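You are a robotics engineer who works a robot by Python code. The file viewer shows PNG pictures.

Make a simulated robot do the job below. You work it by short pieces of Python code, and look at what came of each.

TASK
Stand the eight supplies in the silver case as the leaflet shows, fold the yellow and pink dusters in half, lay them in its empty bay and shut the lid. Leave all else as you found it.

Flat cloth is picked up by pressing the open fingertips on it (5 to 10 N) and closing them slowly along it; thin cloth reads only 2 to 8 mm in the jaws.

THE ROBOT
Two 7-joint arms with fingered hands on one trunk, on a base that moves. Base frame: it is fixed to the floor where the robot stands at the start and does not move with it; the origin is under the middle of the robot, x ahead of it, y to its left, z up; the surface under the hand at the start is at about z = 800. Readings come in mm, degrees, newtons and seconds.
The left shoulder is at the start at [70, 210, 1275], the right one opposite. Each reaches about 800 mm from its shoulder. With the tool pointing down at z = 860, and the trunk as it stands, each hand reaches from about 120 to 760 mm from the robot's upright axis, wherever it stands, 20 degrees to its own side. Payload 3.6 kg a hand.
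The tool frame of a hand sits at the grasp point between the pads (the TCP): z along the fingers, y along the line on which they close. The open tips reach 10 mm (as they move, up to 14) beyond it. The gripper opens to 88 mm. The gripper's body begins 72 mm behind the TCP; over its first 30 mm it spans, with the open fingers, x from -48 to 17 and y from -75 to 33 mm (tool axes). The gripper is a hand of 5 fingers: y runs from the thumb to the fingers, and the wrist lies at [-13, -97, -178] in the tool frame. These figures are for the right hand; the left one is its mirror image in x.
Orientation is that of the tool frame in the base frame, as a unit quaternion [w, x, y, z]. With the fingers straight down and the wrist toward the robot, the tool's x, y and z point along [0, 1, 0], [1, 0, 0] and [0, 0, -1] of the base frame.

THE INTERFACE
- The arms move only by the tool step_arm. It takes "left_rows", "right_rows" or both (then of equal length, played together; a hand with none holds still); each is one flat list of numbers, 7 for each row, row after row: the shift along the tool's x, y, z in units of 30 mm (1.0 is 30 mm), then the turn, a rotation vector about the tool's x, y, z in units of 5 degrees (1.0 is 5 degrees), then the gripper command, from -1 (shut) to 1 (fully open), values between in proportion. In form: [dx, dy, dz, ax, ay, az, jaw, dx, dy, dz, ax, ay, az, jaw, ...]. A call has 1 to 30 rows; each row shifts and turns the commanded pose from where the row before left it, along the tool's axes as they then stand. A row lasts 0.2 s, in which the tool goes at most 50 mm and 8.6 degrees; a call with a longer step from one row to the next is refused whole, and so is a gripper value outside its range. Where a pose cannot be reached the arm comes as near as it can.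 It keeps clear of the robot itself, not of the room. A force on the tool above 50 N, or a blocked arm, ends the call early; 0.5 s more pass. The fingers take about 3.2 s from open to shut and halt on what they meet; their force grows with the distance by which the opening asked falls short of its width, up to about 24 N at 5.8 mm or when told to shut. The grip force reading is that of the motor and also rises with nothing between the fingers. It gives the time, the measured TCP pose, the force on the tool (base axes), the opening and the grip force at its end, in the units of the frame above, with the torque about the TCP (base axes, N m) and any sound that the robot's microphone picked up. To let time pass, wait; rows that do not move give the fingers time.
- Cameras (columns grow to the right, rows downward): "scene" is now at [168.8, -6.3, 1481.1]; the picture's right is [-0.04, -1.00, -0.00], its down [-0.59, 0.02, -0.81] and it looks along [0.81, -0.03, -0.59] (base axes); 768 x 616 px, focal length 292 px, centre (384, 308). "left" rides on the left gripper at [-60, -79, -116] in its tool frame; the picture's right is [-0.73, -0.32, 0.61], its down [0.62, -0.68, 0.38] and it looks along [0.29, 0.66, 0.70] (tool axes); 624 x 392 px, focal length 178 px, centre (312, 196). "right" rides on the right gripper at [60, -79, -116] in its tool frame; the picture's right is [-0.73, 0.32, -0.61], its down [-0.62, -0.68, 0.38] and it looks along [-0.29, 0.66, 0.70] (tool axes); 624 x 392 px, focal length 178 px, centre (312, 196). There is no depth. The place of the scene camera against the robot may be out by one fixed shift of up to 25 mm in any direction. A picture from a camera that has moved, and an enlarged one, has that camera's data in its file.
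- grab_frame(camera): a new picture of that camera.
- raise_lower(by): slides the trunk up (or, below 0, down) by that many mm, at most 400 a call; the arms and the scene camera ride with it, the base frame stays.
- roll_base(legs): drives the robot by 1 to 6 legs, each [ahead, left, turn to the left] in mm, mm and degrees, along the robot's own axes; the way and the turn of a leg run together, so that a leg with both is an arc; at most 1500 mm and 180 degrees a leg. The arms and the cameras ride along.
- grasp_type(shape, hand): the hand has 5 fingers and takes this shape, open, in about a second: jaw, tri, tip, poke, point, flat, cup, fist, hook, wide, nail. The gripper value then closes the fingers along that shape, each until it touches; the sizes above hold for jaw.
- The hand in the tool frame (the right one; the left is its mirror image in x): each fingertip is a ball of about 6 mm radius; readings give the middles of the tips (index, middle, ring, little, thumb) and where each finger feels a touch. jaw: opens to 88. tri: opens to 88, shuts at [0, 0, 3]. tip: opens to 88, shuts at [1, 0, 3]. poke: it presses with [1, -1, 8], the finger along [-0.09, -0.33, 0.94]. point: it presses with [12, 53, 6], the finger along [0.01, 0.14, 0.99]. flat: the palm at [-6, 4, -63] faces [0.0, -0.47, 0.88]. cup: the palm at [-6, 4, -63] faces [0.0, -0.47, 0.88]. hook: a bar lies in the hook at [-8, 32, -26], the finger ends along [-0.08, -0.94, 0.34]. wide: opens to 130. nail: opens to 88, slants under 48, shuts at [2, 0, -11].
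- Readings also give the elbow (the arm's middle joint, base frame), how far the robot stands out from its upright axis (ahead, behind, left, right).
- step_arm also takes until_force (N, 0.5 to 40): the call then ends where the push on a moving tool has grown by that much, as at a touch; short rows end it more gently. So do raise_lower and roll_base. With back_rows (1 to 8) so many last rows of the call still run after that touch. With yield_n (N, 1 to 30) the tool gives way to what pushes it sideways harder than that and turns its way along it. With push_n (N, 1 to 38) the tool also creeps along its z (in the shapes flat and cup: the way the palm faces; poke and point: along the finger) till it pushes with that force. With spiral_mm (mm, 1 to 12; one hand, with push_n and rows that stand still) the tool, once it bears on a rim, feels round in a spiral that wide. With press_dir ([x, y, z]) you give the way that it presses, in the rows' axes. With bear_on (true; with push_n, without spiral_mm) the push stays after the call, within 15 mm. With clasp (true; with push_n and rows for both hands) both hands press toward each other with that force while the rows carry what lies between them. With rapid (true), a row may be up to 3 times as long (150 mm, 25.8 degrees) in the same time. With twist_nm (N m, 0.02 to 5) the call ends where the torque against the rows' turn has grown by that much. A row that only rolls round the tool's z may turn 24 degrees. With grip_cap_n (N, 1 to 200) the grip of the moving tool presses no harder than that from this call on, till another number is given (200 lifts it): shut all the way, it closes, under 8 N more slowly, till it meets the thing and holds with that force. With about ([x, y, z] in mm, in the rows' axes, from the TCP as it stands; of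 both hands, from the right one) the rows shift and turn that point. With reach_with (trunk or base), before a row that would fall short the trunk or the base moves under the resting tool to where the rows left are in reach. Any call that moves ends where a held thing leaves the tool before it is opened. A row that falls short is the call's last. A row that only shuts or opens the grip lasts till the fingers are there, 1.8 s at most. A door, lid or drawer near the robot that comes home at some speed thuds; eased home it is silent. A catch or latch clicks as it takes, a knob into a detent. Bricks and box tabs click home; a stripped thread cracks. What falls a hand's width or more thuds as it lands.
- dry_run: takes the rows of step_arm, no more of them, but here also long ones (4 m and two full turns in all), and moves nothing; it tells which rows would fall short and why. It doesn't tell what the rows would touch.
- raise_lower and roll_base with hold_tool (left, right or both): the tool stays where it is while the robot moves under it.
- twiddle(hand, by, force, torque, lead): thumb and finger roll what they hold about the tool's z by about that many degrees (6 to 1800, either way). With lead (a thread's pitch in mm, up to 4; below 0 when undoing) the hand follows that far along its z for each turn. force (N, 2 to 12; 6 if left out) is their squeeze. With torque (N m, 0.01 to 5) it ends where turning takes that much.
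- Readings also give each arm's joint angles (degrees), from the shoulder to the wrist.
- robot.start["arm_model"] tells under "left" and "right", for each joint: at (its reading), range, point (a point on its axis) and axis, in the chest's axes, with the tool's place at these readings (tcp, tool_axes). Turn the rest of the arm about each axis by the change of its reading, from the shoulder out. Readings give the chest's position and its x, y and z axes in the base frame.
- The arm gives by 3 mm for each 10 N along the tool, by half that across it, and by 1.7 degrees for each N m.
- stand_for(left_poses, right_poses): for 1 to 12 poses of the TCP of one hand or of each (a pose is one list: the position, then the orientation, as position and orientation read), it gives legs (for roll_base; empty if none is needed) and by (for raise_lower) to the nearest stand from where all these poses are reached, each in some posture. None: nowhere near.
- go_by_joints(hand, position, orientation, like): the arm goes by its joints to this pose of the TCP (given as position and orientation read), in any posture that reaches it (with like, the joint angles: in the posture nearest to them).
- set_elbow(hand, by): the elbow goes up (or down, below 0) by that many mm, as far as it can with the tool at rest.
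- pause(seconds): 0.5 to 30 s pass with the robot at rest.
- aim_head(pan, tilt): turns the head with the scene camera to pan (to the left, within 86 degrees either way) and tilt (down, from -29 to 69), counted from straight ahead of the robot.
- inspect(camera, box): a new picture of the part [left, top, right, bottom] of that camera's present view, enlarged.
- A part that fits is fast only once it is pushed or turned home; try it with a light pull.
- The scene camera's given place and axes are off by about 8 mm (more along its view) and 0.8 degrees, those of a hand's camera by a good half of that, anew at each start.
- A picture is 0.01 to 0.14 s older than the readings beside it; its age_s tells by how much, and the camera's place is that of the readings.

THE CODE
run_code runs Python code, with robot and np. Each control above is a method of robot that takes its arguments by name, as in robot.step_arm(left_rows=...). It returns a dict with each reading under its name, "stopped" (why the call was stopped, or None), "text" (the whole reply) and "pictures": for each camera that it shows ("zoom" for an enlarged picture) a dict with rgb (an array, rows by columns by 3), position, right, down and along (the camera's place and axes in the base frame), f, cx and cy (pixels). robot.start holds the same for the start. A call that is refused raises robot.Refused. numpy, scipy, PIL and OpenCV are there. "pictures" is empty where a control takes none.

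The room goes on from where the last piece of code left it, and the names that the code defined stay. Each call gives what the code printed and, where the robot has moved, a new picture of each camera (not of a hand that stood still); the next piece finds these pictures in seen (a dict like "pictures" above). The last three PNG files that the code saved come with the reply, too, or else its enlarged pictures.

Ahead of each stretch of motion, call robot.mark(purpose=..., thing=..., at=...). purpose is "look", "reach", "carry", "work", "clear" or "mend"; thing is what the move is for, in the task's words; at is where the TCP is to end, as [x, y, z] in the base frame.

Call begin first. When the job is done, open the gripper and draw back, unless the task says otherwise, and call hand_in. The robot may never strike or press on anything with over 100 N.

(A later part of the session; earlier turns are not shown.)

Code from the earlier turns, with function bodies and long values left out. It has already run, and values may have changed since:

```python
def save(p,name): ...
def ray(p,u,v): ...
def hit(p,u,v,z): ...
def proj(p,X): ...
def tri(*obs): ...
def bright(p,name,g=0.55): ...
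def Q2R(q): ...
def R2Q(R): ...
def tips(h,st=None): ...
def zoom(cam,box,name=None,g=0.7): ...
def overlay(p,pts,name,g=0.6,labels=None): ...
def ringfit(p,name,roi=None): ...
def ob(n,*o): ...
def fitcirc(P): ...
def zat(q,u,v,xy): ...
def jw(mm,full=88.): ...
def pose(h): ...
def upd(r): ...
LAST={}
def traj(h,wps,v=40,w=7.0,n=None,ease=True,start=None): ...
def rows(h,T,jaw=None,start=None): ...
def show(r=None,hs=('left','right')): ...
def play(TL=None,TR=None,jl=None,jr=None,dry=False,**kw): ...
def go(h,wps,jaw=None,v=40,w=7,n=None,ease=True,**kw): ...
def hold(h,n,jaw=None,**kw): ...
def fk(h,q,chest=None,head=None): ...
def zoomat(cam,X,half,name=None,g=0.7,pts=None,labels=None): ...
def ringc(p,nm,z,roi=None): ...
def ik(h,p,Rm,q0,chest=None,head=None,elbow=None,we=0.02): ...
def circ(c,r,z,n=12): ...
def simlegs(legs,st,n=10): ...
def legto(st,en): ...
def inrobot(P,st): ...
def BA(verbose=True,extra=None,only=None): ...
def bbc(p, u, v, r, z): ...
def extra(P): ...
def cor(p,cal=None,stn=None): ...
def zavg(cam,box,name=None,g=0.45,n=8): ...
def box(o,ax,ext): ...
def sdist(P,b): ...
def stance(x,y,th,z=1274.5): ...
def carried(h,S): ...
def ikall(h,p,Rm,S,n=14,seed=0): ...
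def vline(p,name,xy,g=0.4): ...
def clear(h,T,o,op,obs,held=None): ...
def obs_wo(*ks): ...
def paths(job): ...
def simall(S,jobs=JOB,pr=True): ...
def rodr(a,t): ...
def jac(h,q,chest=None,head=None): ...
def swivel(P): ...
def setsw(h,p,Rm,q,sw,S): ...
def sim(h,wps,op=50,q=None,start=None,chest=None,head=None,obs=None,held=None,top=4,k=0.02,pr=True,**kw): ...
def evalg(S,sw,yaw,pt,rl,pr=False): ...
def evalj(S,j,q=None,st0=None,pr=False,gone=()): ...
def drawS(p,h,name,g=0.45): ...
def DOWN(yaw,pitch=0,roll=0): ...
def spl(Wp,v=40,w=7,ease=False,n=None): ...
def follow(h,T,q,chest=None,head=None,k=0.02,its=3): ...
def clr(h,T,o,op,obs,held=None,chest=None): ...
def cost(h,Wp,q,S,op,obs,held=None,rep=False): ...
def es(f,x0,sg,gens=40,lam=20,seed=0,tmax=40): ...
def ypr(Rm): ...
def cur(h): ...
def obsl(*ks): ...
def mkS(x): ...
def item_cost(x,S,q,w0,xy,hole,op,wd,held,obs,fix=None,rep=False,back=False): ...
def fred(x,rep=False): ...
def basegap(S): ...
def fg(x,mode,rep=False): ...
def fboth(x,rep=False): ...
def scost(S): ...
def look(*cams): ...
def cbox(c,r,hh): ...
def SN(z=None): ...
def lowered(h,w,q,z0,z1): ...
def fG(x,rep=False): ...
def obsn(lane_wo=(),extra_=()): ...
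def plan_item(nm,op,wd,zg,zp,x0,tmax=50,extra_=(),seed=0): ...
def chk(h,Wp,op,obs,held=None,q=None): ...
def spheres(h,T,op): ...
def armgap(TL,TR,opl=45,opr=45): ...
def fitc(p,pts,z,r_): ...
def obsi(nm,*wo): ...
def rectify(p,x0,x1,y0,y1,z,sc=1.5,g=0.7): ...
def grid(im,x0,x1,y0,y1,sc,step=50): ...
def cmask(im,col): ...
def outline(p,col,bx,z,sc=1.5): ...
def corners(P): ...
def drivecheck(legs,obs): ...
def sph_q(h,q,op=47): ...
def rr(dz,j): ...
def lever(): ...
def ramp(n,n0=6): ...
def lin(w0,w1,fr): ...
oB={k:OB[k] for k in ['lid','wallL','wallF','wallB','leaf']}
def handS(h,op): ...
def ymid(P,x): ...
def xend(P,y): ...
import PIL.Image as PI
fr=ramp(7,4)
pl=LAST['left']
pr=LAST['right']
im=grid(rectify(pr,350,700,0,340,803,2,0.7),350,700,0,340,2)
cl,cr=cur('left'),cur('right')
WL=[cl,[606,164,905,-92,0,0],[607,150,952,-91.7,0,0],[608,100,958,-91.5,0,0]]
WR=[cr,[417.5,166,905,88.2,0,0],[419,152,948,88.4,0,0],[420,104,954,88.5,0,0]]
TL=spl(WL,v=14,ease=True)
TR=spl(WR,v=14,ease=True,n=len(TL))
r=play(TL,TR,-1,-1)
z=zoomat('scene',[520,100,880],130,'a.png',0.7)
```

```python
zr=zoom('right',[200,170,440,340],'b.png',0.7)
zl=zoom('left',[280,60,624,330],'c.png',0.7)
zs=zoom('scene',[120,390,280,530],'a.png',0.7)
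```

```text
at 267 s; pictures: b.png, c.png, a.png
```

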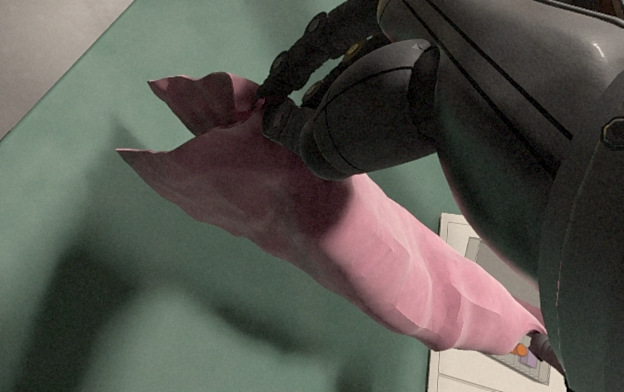

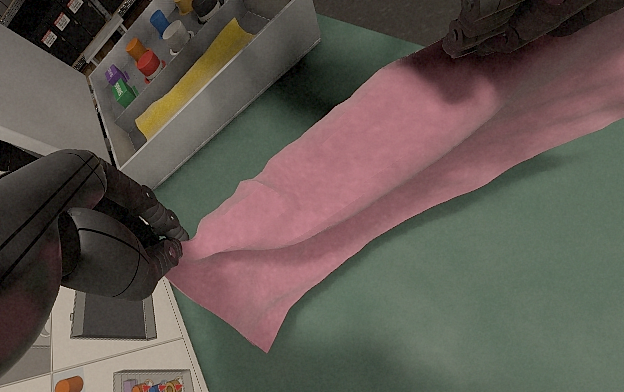

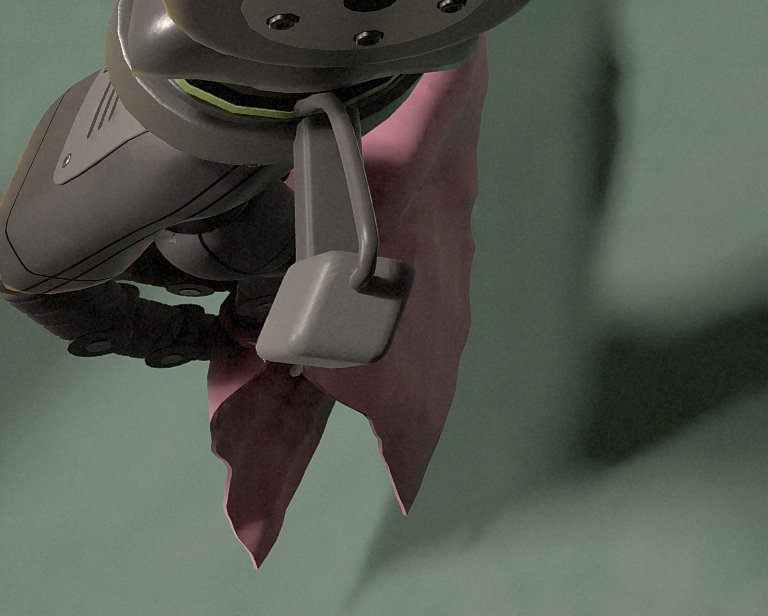

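```python
print(tri((cor(zr),116,151),(cor(zs),406,516)))
print(tri((cor(zr),148,82),(cor(zs),257,570)))
for zz in (830,840,850): print(hit(cor(zl),267,352,zz))
im=grid(rectify(LAST['scene'] if False else upd(robot.grab_frame(camera='scene'))['pictures']['scene'],350,700,-320,-90,812,2,0.7),350,700,-320,-90,2); PI.fromarray(im).save('b.png')
```

```text
(array([391. , 108.9, 832.4]), [0.7, 0.7])
(array([381.2, 145.9, 848.9]), [1.2, 1.2])
[629.66 145.99 830.  ]
[626.28 147.18 840.  ]
[622.9  148.36 850.  ]
at 267 s; pictures: b.png
```

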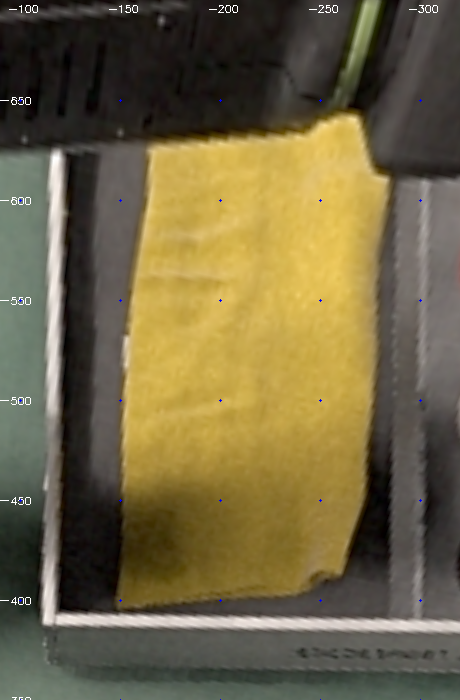

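```python
for k in ('lid','wallB','wallF','wallL','leaf'): print(k,oB[k][0].round(0),oB[k][2])
cl,cr=cur('left'),cur('right')
WL=[cl,[612,-30,958,-91.5,0,0],[616,-110,954,-91.5,0,0],[617,-170,936,-91.5,0,0],[617,-225,897,-91.5,0,0],[616.5,-247,860,-91.5,0,0],[616.5,-252,833,-91.5,0,0]]
WR=[cr,[424,-26,954,88.5,0,0],[428,-107,950,88.5,0,0],[429,-170,934,88.5,0,0],[429,-227,896,88.5,0,0],[428.5,-251,859,88.5,0,0],[428.5,-256,831,88.5,0,0]]
print(chk('left',WL,0,oB)); print(chk('right',WR,0,oB))
print(chk('left',WL+[[616.5,-252,870,-91.5,0,0]],22,oB)); print(chk('right',WR,22,oB))
TL=spl(WL,v=16,ease=True); TR=spl(WR,v=16,ease=True,n=len(TL))
print(len(TL),armgap(TL,TR,0,0))
play(TL,TR,-1,-1,dry=True)
```

```text
lid [ 677. -483.  880.] [ 15. 368. 316.]
wallB [ 670. -482.  800.] [  6. 365.  77.]
wallF [ 364. -477.  800.] [  5. 365.  77.]
wallL [ 371. -117.  800.] [312.   5.  77.]
leaf [ 708. -174.  800.] [  6. 420. 310.]
   n 11 err 2 jm [84. 15. 53. 37. 95. 15. 35.] dq 9 q [ 73.  -8. -94.  39. -69.  51. 125.] el [ 429.   43. 1083.] 
       [(10, 'wallB', 'little', 10), (12, 'divider', 'knk', 10), (18, 'lid', 'curl', 10), (28, 'green', 'knk', 10), (49, 'red', 'knk', 10)]
[ 73.43  -7.68 -93.74  39.37 -68.87  51.3  124.69]
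   n 11 err 2 jm [ 91.  32.  57.  15.  69.  24. 126.] dq 9 q [ 62.  65. -90. 120.  94. -45. -46.] el [ 263. -570. 1098.] 
       [(9, 'divider', 'thumb', 10), (26, 'black', 'thumb', 10), (35, 'wallF', 'thumb', 10), (39, 'white', 'thumb', 10), (61, 'wallL', 'tip', 5)]
[ 62.08  65.17 -89.91 119.91  93.6  -45.09 -46.22]
   n 12 err 2 jm [84. 15. 53. 37. 95. 15. 35.] dq 9 q [ 78.  -5. -94.  46. -69.  52. 130.] el [ 438.   57. 1104.] 
       [(4, 'divider', 'knk', 10), (10, 'wallB', 'little', 10), (17, 'green', 'knk', 10), (18, 'lid', 'curl', 10), (40, 'red', 'knk', 10)]
[ 77.62  -5.08 -93.78  45.68 -69.06  52.49 129.96]
   n 11 err 2 jm [ 91.  32.  57.  15.  69.  24. 126.] dq 9 q [ 62.  65. -90. 120.  94. -45. -46.] el [ 263. -570. 1098.] 
       [(-1, 'divider', 'thumb', 10), (22, 'black', 'thumb', 10), (35, 'wallF', 'thumb', 10), (35, 'white', 'thumb', 10), (56, 'wallL', 'tip', 6)]
[ 62.08  65.17 -89.91 119.91  93.6  -45.09 -46.22]
28 [83. 83. 83. 83. 83. 83. 83. 83. 83. 84. 84. 84. 84. 84. 84. 84. 84. 84.
 85. 85. 85. 85. 85. 86. 86. 86. 86. 86.]
28 every row is in reach
left fingertips at the last pose, as now bent (base frame): [[609.0, -261.0, 829.0], [625.0, -259.0, 831.0], [638.0, -254.0, 833.0], [651.0, -257.0, 843.0], [614.0, -256.0, 835.0]]
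right fingertips at the last pose, as now bent (base frame): [[422.0, -245.0, 829.0], [440.0, -248.0, 829.0], [453.0, -251.0, 831.0], [465.0, -250.0, 842.0], [429.0, -253.0, 833.0]]
at 267 s; pictures: scene
```

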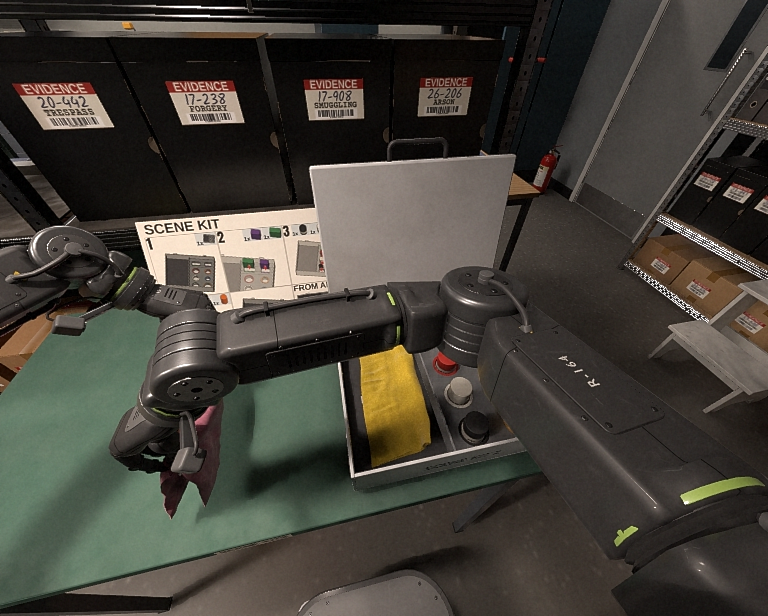

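```python
WL=[cl,[612,-30,958,-91.5,0,0],[615.5,-110,954,-91.5,0,0],[616.5,-170,934,-91.5,0,0],[616.5,-224,894,-91.5,0,0],[616,-246,859,-91.5,0,0],[616,-251,834,-91.5,0,0]]
WR=[cr,[424,-26,954,88.5,0,0],[427.5,-107,950,88.5,0,0],[428.5,-170,932,88.5,-1,0],[428.5,-226,893,88.5,-3,0],[428,-249,858,88.5,-5,0],[428,-254,833,88.5,-5,0]]
print(chk('right',WR,20,oB))
TL=spl(WL,v=16,ease=True); TR=spl(WR,v=16,ease=True,n=len(TL))
robot.mark(purpose='carry',thing='pink duster',at=[616,-251,834])
r=play(TL,TR,-1,-1); show(r)
z=zoomat('scene',[520,-200,815],100,'a.png',0.7)
```

```text
n 11 err 2 jm [ 91.  31.  56.  15.  73.  24. 134.] dq 7 q [ 65.  63. -91. 121.  87. -49. -38.] el [ 275. -564. 1100.] 
       [(4, 'divider', 'thumb', 10), (30, 'black', 'thumb', 10), (36, 'wallF', 'thumb', 10), (42, 'white', 'thumb', 10), (54, 'wallL', 'tip', 6)]
[ 64.85  63.04 -91.5  121.49  87.09 -48.93 -38.03]
left [ 615.3 -251.8  834.4] yaw -91.3 z [ 0.  0. -1.] F [0.2, -0.1, 0.3] w 3.2 g 24.8 el [431.0, 51.0, 1086.0] q [74.1, -5.7, -94.3, 43.1, -69.7, 50.3, 126.9]
right [ 429.5 -254.2  834.4] yaw 88.7 z [-0.   -0.09 -1.  ] F [0.0, -0.5, 0.5] w 3.6 g 24.3 el [275.0, -565.0, 1097.0] q [63.8, 62.4, -89.7, 121.9, 85.7, -50.2, -36.7]
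  > left joints allow a turn about the tool's z of: [10.0, -20.0]
  > right joints allow a turn about the tool's z of: [80.0, -180.0]
at 274 s; pictures: scene, right, left, a.png
```

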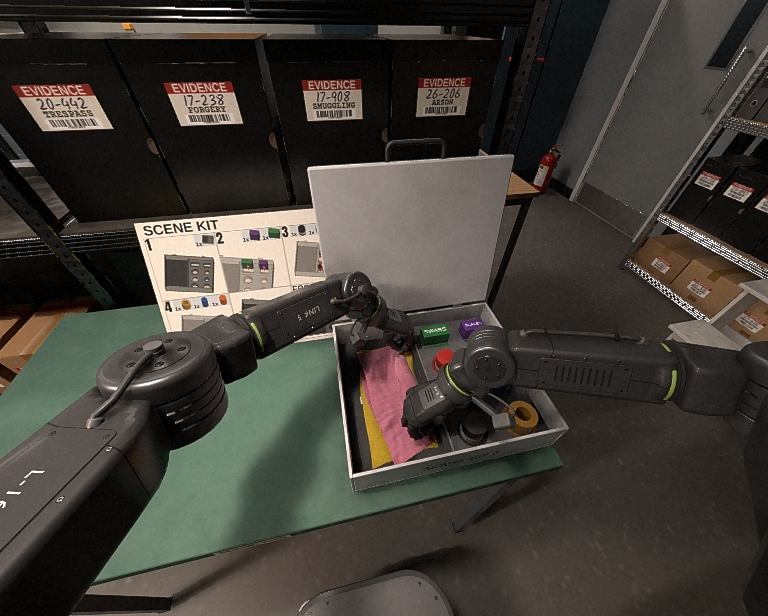

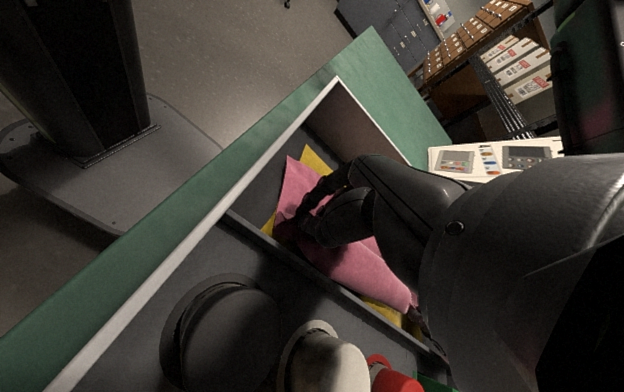

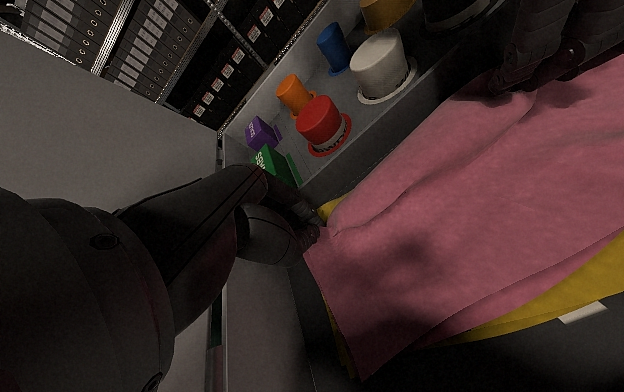

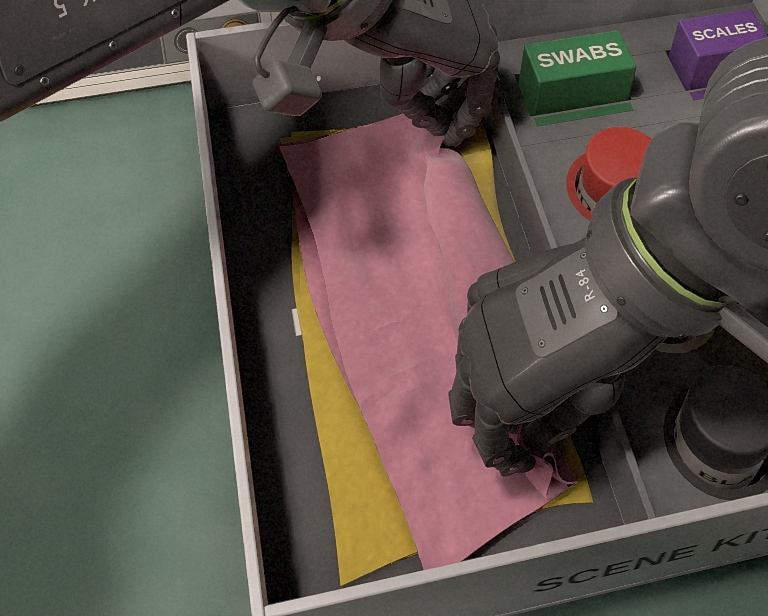

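```python
im=grid(rectify(z,350,700,-320,-90,815,2.4,0.7),350,700,-320,-90,2.4); PI.fromarray(im).save('b.png')
zr=zoomat('right',[430,-240,820],100,'c.png',0.6)
zs=zoomat('scene',[420,-240,820],40,'a.png',0.6)
```

```text
at 274 s; pictures: b.png, c.png, a.png
```

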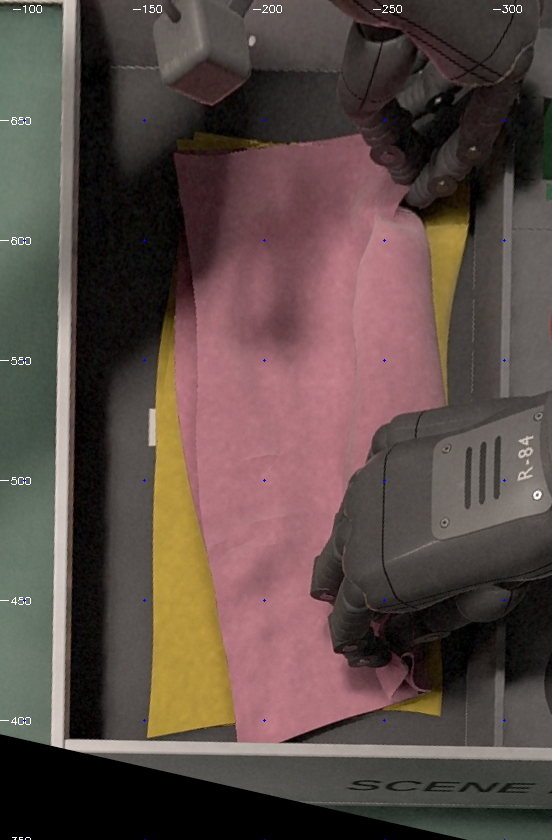

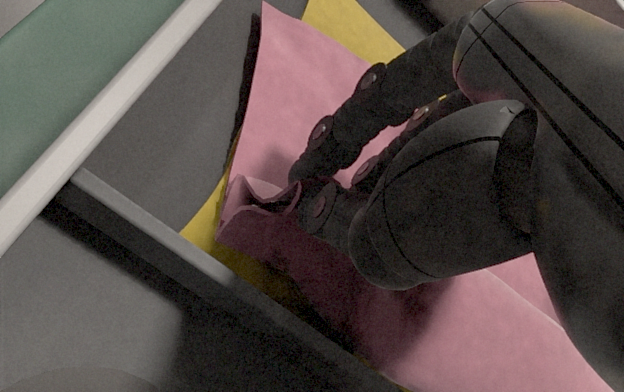

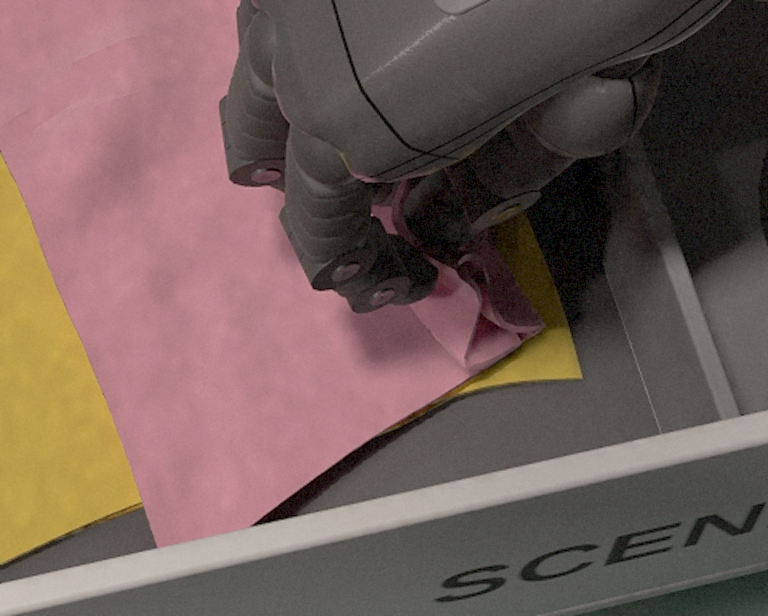

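```python
cl,cr=cur('left'),cur('right')
WL=[cl,[616,-238,868,-91.5,0,0],[616.5,-192,926,-91.5,0,0],[616.5,-152,956,-91.5,0,0],[616.5,-129,959,-91.5,0,0]]
WR=[cr,[428,-241,868,88.5,-4,0],[427.5,-198,928,88.5,-2,0],[427.5,-157,957,88.5,0,0],[427.5,-132,959,88.5,0,0]]
TL=spl(WL,v=15,ease=True); TR=spl(WR,v=15,ease=True,n=len(TL))
print(len(TL),armgap(TL,TR,0,0).min())
robot.mark(purpose='mend',thing='pink duster',at=[616.5,-129,959])
r=play(TL,TR,-1,-1); show(r)
z=zoomat('scene',[520,-170,850],110,'a.png',0.7)
```

```text
15 79.0
left [ 617.1 -128.7  958. ] yaw -91.8 z [-0. -0. -1.] F [-0.3, -0.3, 0.0] w 3.2 g 23.7 el [441.0, 192.0, 1154.0] q [87.1, 20.9, -91.4, 74.7, -67.0, 58.0, 135.7]
right [ 428.3 -132.2  959.7] yaw 88.6 z [ 0.  0. -1.] F [-0.2, -0.6, 1.2] w 3.6 g 23.7 el [354.0, -510.0, 1123.0] q [77.5, 46.2, -82.8, 128.2, 88.2, -57.2, -10.6]
  > left joints allow a turn about the tool's z of: [30.0, -20.0]
  > right joints allow a turn about the tool's z of: [180.0, -160.0]
at 278 s; pictures: scene, right, left, a.png
```

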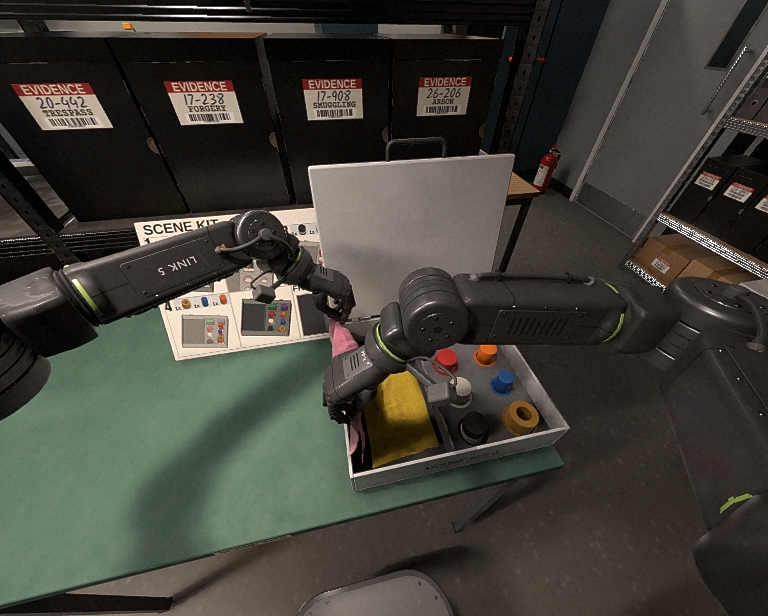

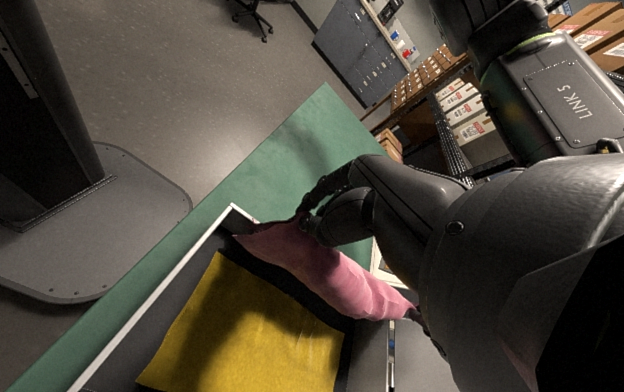

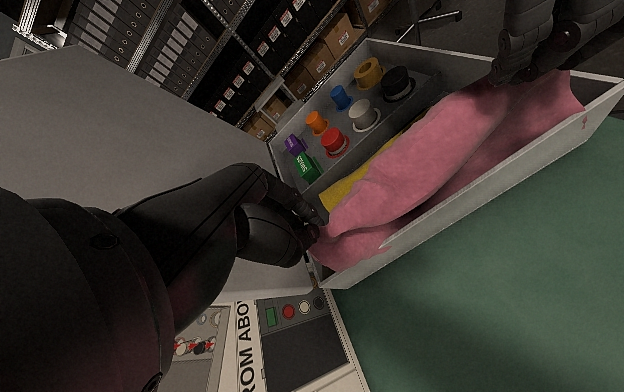

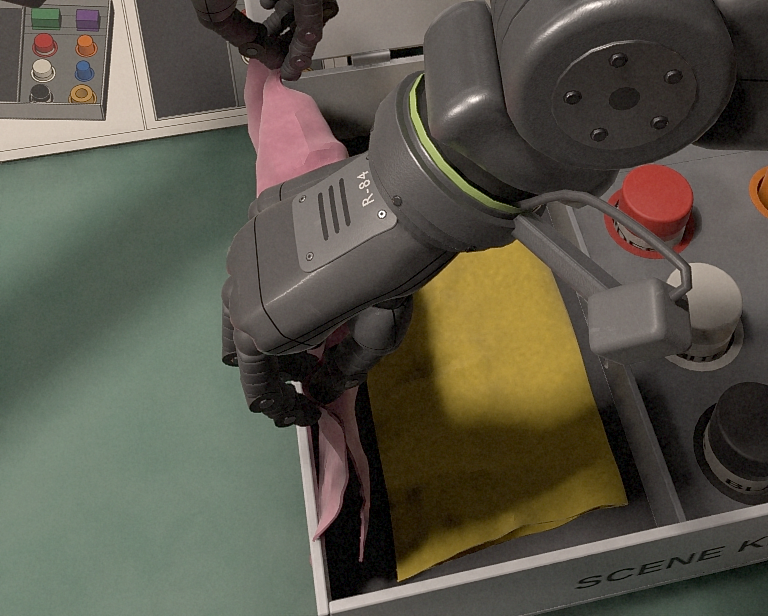

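```python
zl=zoom('left',[480,50,624,170],'c.png',0.7)
zl2=zoom('left',[290,150,490,300],'b.png',0.7)
zs=zoomat('scene',[400,-135,860],35,'a.png',0.6)
```

```text
at 278 s; pictures: c.png, b.png, a.png
```

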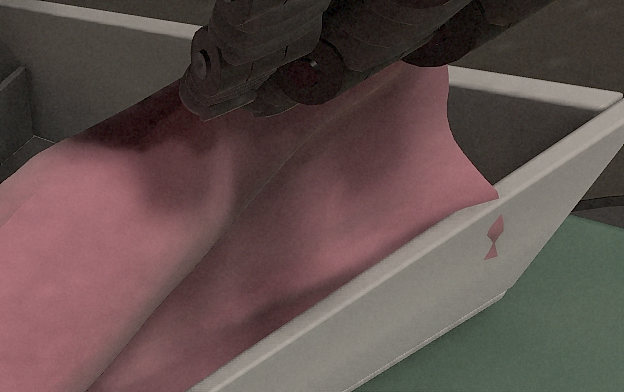

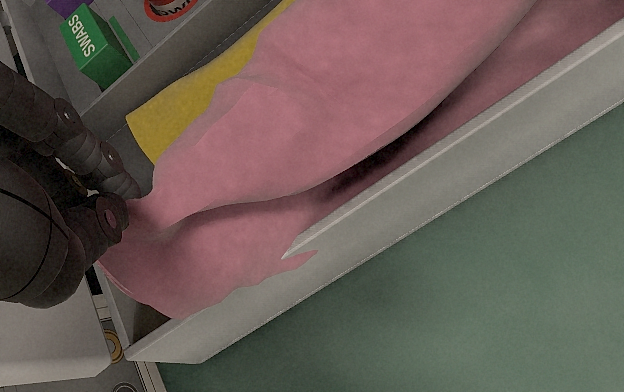

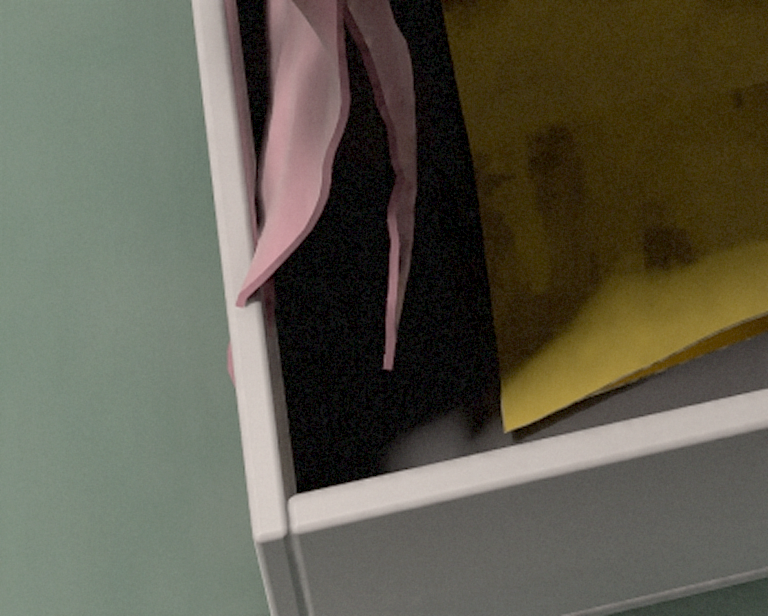

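```python
zs=zoomat('scene',[625,-125,890],35,'a.png',0.6)
zr=zoomat('right',[560,-130,870],90,'b.png',0.6)
pts=[[x,-113-(x-372)*4/310,877] for x in range(380,690,20)]+[[x,-113-(x-372)*4/310,z_] for x in (600,640) for z_ in (860,840,820)]
zl=zoomat('left',[610,-115,880],70,'c.png',0.7,pts=pts)
```

```text
at 278 s; pictures: a.png, b.png, c.png
```

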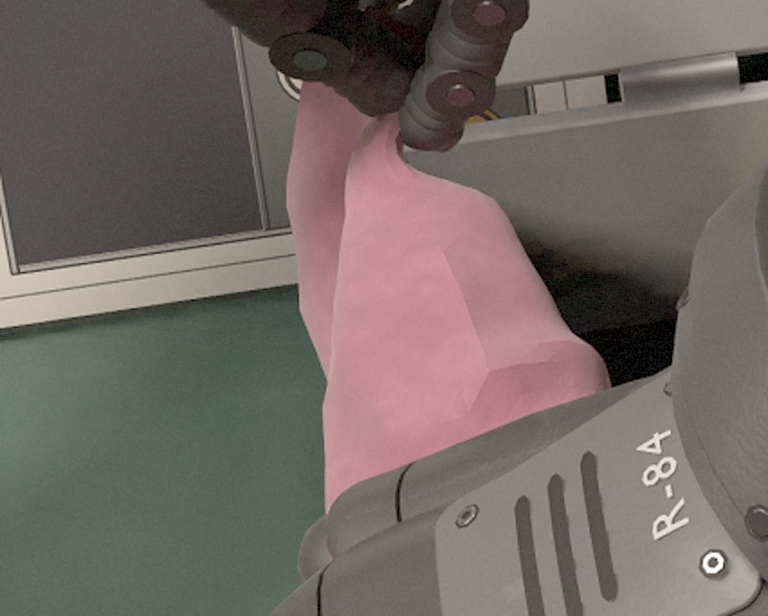

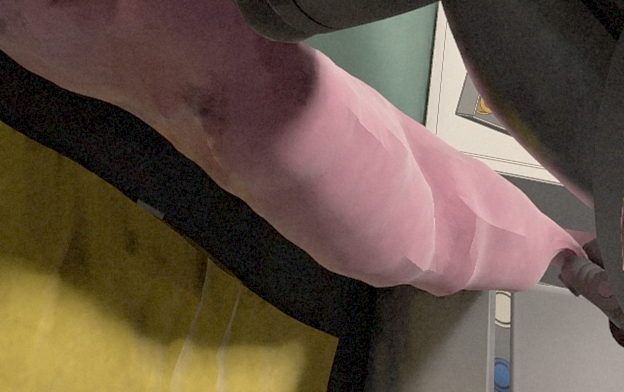

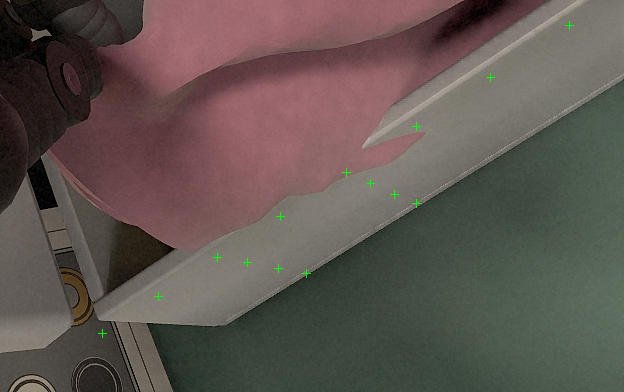

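```python
cl,cr=cur('left'),cur('right')
fr=ramp(4,2)
TL=lin(cl,[616.5,-147,953,-91.5,0,0],fr); TR=lin(cr,[427.5,-147,952,88.5,0,0],fr)
robot.mark(purpose='carry',thing='pink duster',at=[616,-256,833])
r=play(TL,TR,-1,-1); show(r)
zl=zoom('left',[290,50,624,310],'c.png',0.7)
zs=zoomat('scene',[480,-160,860],90,'a.png',0.6)
```

```text
left [ 616.5 -146.5  953.1] yaw -91.8 z [-0. -0. -1.] F [0.0, 0.4, 0.0] w 3.2 g 24.1 el [444.0, 177.0, 1152.0] q [86.7, 18.1, -91.8, 72.8, -67.5, 57.2, 136.5]
right [ 427.2 -146.6  951.7] yaw 88.7 z [ 0.  0. -1.] F [-0.3, 0.3, 0.9] w 3.6 g 24.4 el [343.0, -521.0, 1120.0] q [76.2, 49.1, -82.9, 128.9, 88.6, -56.6, -13.4]
  > left joints allow a turn about the tool's z of: [30.0, -20.0]
  > right joints allow a turn about the tool's z of: [180.0, -160.0]
at 280 s; pictures: scene, right, left, c.png, a.png
```

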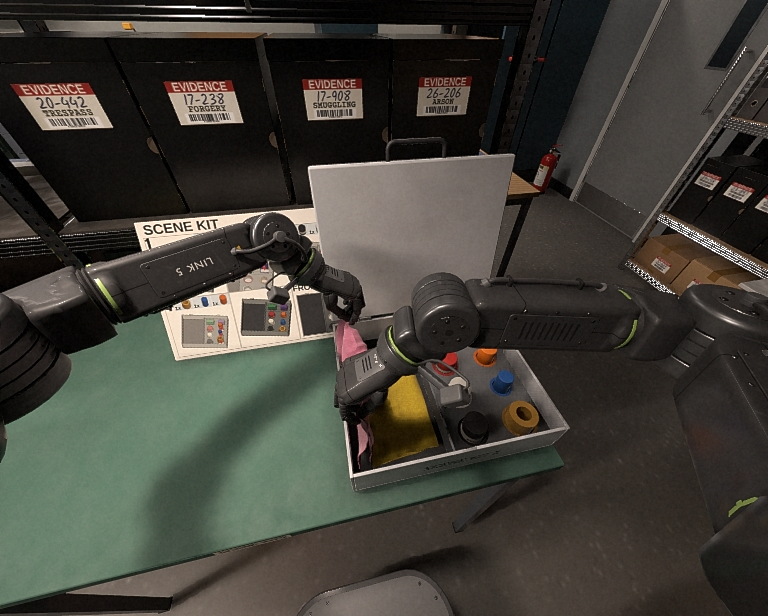

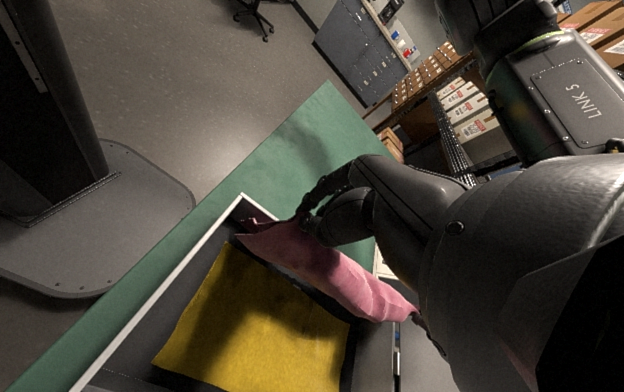

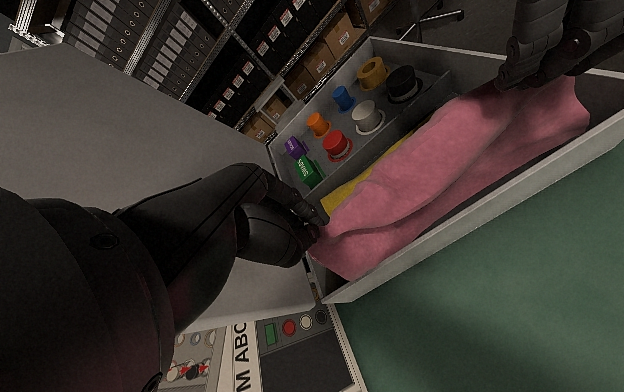

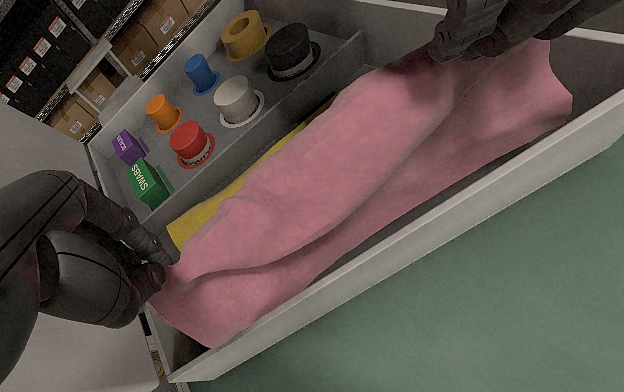

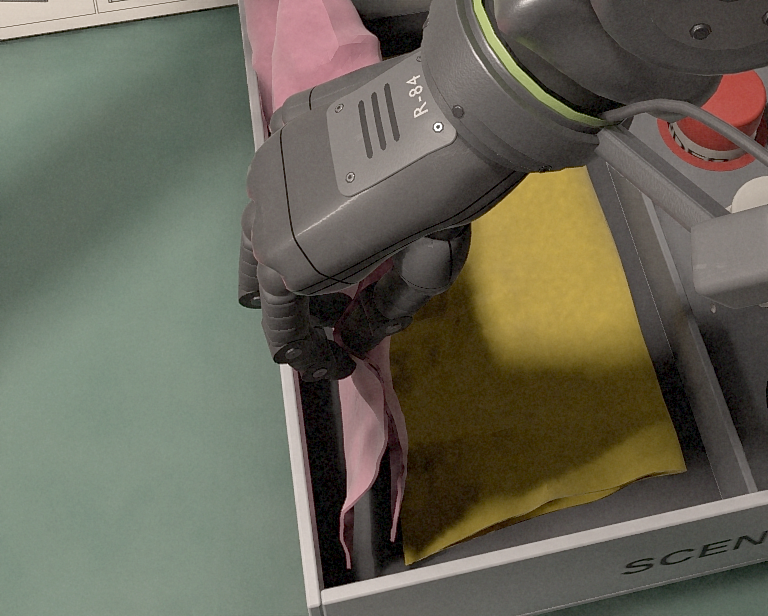

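```python
cl,cr=cur('left'),cur('right')
WL=[cl,[616.5,-150,937,-91.5,0,0],[616.5,-168,917,-91.5,0,0],[616.5,-205,884,-91.5,0,0],[616,-243,849,-91.5,0,0],[616,-255,833,-91.5,0,0]]
WR=[cr,[427.5,-150,936,88.5,0,0],[427.5,-168,916,88.5,-1,0],[427.5,-207,883,88.5,-3,0],[427.5,-247,848,88.5,-6,0],[427.5,-259,833,88.5,-7,0]]
print(chk('right',WR,0,oB)); print(chk('left',WL,0,oB))
TL=spl(WL,v=11,ease=True); TR=spl(WR,v=11,ease=True,n=len(TL))
r=play(TL,TR,-1,-1); show(r)
z=zoomat('scene',[520,-200,815],100,'a.png',0.7)
im=grid(rectify(z,350,700,-320,-90,815,2.4,0.7),350,700,-320,-90,2.4); PI.fromarray(im).save('b.png')
zs=zoomat('scene',[420,-240,820],40,'c.png',0.6)
```

```text
n 5 err 2 jm [ 97.  74.  56.  16.  77.  26. 136.] dq 5 q [ 64.  63. -91. 122.  85. -51. -36.] el [ 275. -566. 1099.] 
       [(9, 'divider', 'thumb', 4), (32, 'black', 'thumb', 4), (35, 'wallF', 'thumb', 4), (44, 'white', 'thumb', 4), (49, 'wallL', 'tip', 0)]
[ 64.46  62.86 -90.69 122.18  84.91 -51.22 -35.99]
   n 5 err 2 jm [86. 15. 52. 37. 94. 26. 36.] dq 11 q [ 73.  -8. -94.  39. -69.  51. 125.] el [ 429.   41. 1083.] 
       [(9, 'divider', 'knk', 4), (11, 'wallB', 'little', 4), (19, 'lid', 'curl', 4), (25, 'green', 'knk', 4), (46, 'red', 'knk', 4)]
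[ 73.46  -7.72 -93.85  39.47 -68.85  51.22 124.83]
left [ 618.  -254.9  832.6] yaw -91.3 z [ 0.01  0.   -1.  ] F [-0.5, 0.9, 1.0] w 3.1 g 23.9 el [428.0, 43.0, 1084.0] q [73.7, -7.2, -93.8, 40.6, -69.7, 50.7, 125.6]
right [ 426.1 -259.7  833.6] yaw 88.2 z [-0.01 -0.13 -0.99] F [-0.2, -0.2, 1.4] w 3.6 g 24.4 el [275.0, -566.0, 1100.0] q [65.2, 62.7, -91.2, 122.6, 84.3, -51.3, -34.6]
  > left_touch: [-, [11.5, 33.8, -17.4], -, -, -]
  > left joints allow a turn about the tool's z of: [10.0, -20.0]
  > right joints allow a turn about the tool's z of: [70.0, -180.0]
at 284 s; pictures: scene, right, left, a.png, b.png, c.png
```

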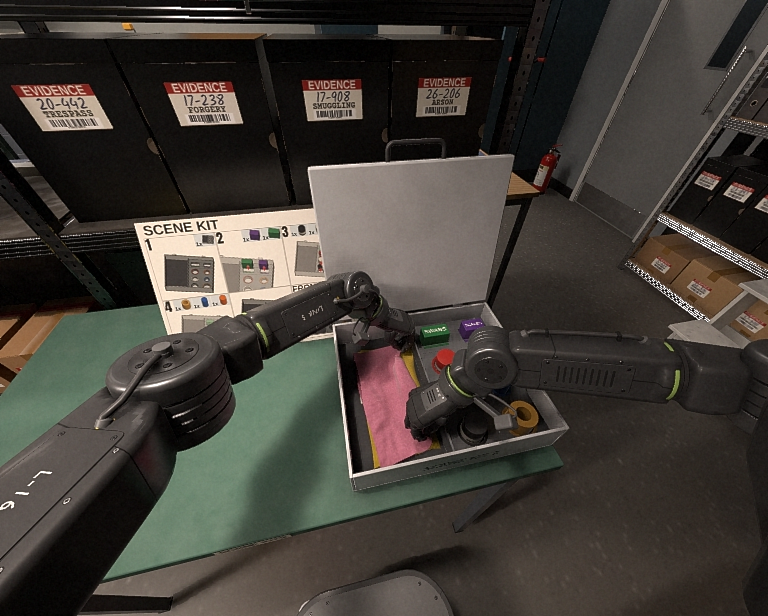

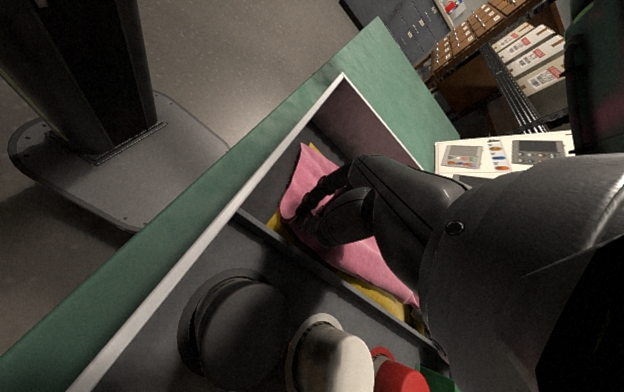

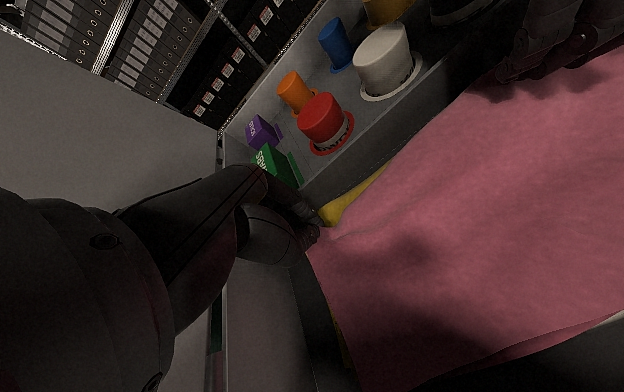

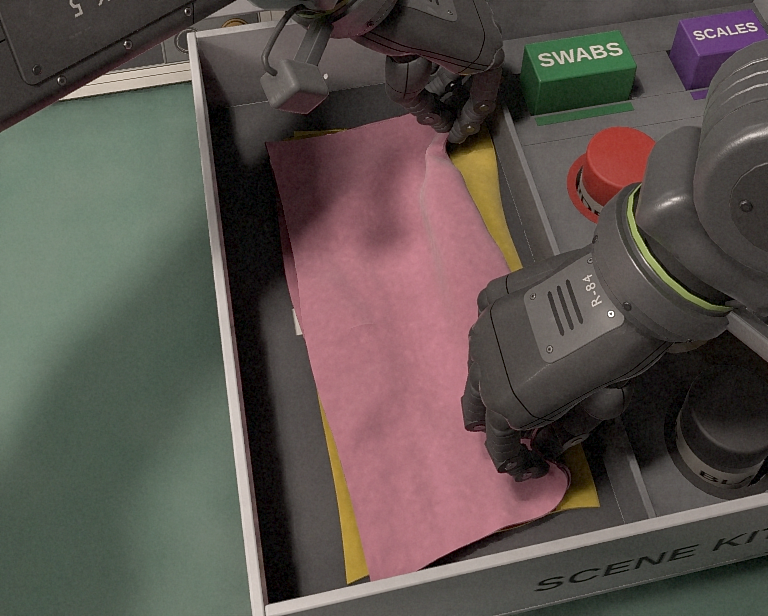

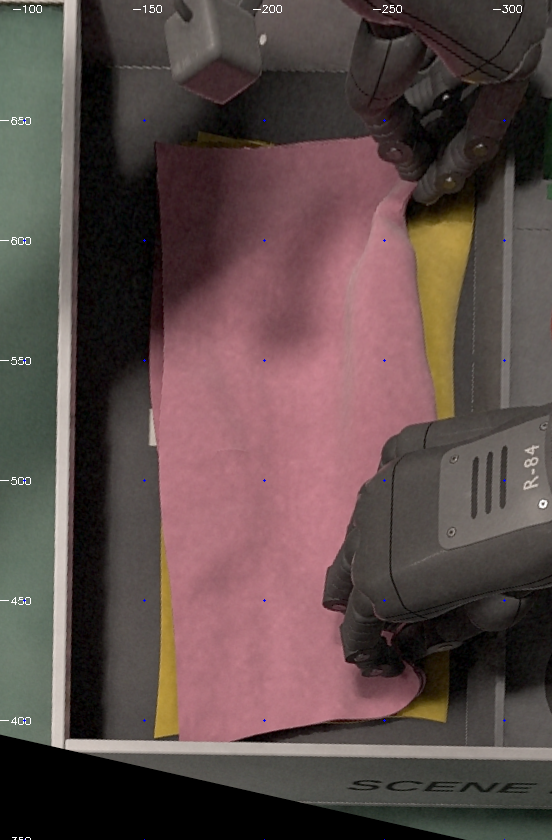

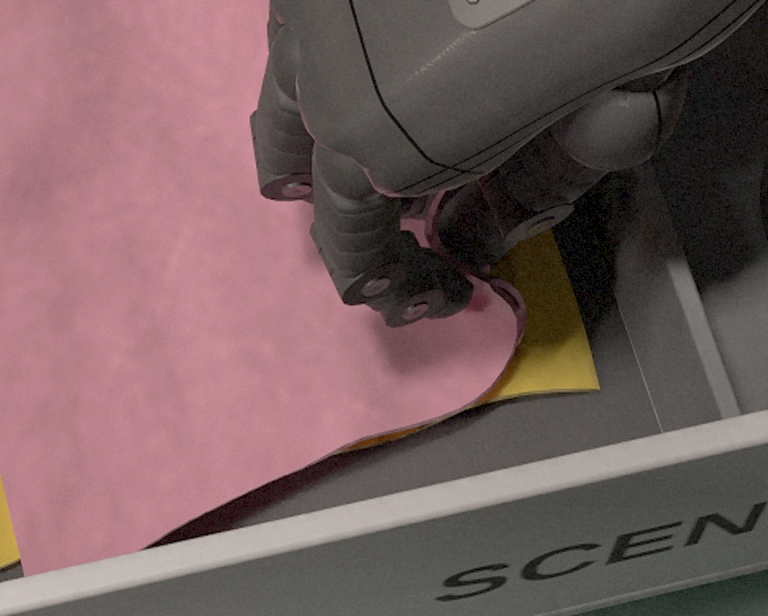

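```python
cl,cr=cur('left'),cur('right')
robot.mark(purpose='clear',thing='pink duster',at=[614,-243,900])
a=[[617,-251,833,-91.5,0,0],[616.5,-247,834,-91.5,0,0],[616,-244,835,-91.5,0,0],[616,-243,836,-91.5,0,0],[616,-243,837,-91.5,0,0]]
b=[[426.5,-258,834,88.5,-7,0],[427,-255,835,88.5,-7,0],[427,-252,836,88.5,-7,0],[427,-251,837,88.5,-7,0],[427,-251,838,88.5,-7,0]]
TL=[(np.array(w[:3],float),DOWN(*w[3:])) for w in a]; TR=[(np.array(w[:3],float),DOWN(*w[3:])) for w in b]
js=[jw(14),jw(20),jw(24),jw(24),jw(24)]
r=play(TL,TR,js,js); show(r)
if not r['stopped']:
    cl,cr=cur('left'),cur('right')
    fr=ramp(7,4)
    r=play(lin(cl,[613,-241,905,-91.5,0,0],fr),lin(cr,[427,-251,905,88.5,-5,0],fr),jw(26),jw(26)); show(r)
z=zoomat('scene',[520,-200,815],100,'a.png',0.7)
im=grid(rectify(z,350,700,-320,-90,815,2.4,0.7),350,700,-320,-90,2.4); PI.fromarray(im).save('b.png')
```

```text
left [ 615.8 -243.3  836.7] yaw -91.3 z [-0.01 -0.   -1.  ] F [-0.1, 0.2, -0.3] w 24.3 g 0.2 el [433.1, 61.0, 1086.0] q [74.3, -3.7, -94.0, 45.6, -69.8, 50.5, 127.4]
right [ 426.6 -251.3  837.7] yaw 88.7 z [-0.   -0.13 -0.99] F [-0.1, 0.0, 0.2] w 22.1 g 0.1 el [281.0, -563.0, 1099.0] q [65.6, 61.5, -90.9, 123.3, 83.3, -51.9, -32.9]
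  > left joints allow a turn about the tool's z of: [10.0, -20.0]
  > right joints allow a turn about the tool's z of: [70.0, -180.0]
left [ 612.3 -241.3  905.1] yaw -91.8 z [ 0.01  0.01 -1.  ] F [0.4, -0.5, -0.2] w 26.3 g 0.0 el [445.0, 84.0, 1126.0] q [82.2, 0.6, -93.9, 56.3, -70.0, 53.1, 136.1]
right [ 427.5 -251.6  905.4] yaw 88.3 z [-0.   -0.08 -1.  ] F [-0.1, 0.1, 0.0] w 24.4 g 0.1 el [272.0, -574.0, 1127.0] q [73.4, 65.5, -87.6, 128.1, 93.2, -55.9, -32.5]
  > left joints allow a turn about the tool's z of: [20.0, -20.0]
  > right joints allow a turn about the tool's z of: [50.0, -170.0]
at 287 s; pictures: scene, right, left, a.png, b.png
```

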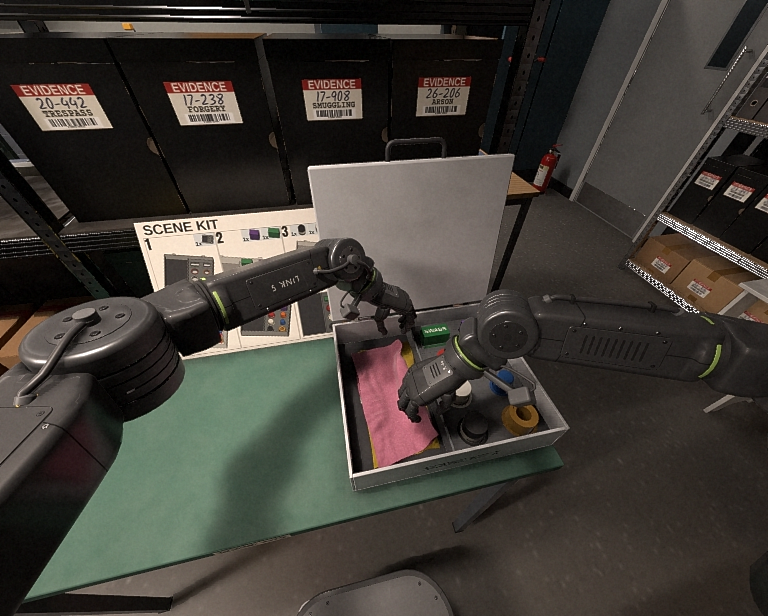

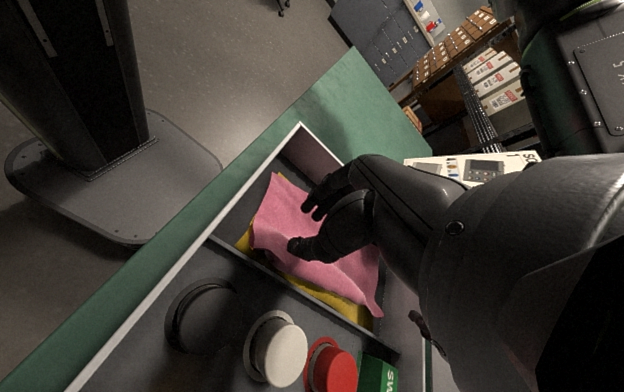

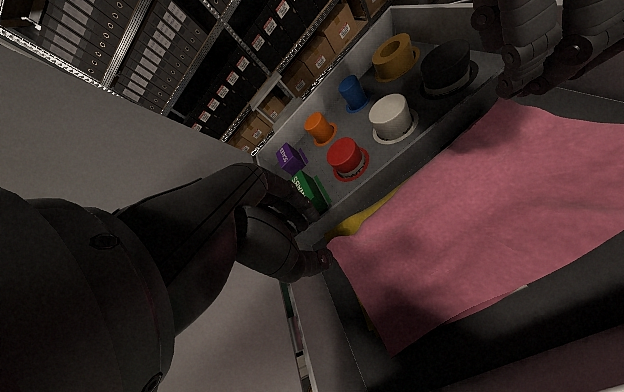

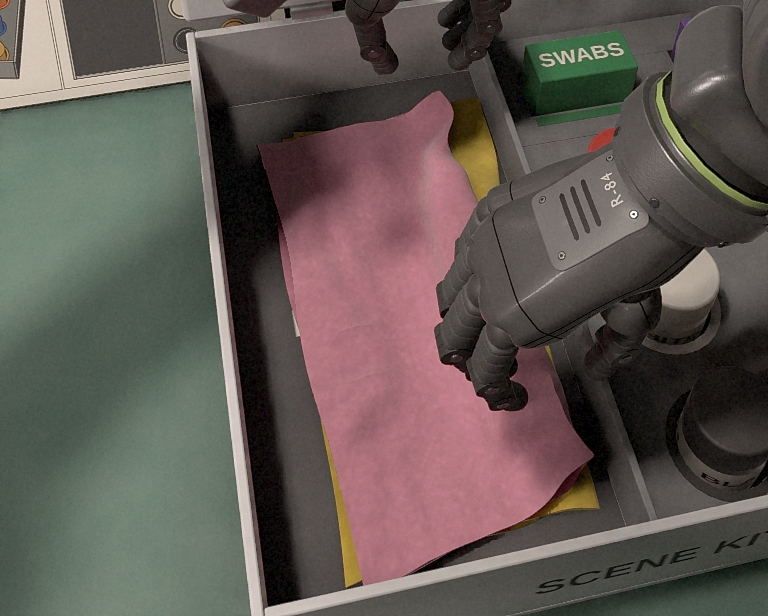

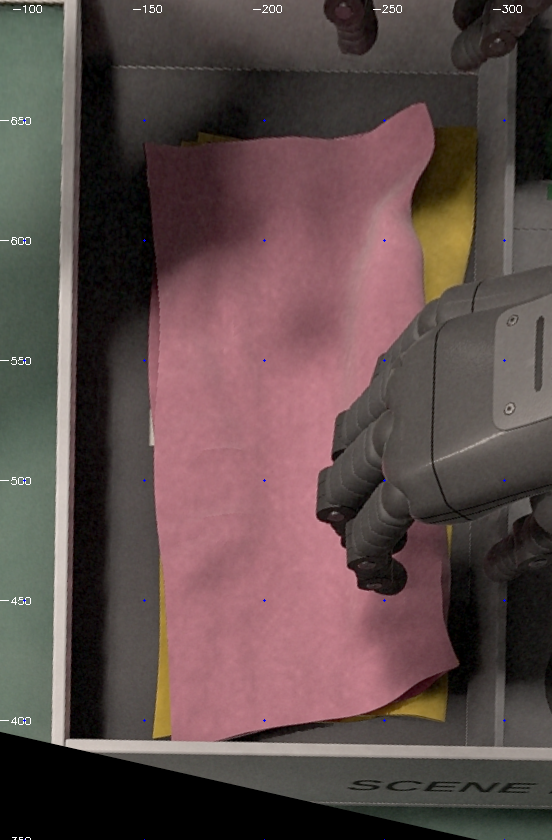

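```python
zs=zoomat('scene',[520,-230,815],85,'a.png',0.6)
zr=zoomat('right',[500,-240,815],105,'b.png',0.6)
zl=zoomat('left',[540,-250,815],130,'c.png',0.6)
```

```text
at 287 s; pictures: a.png, b.png, c.png
```

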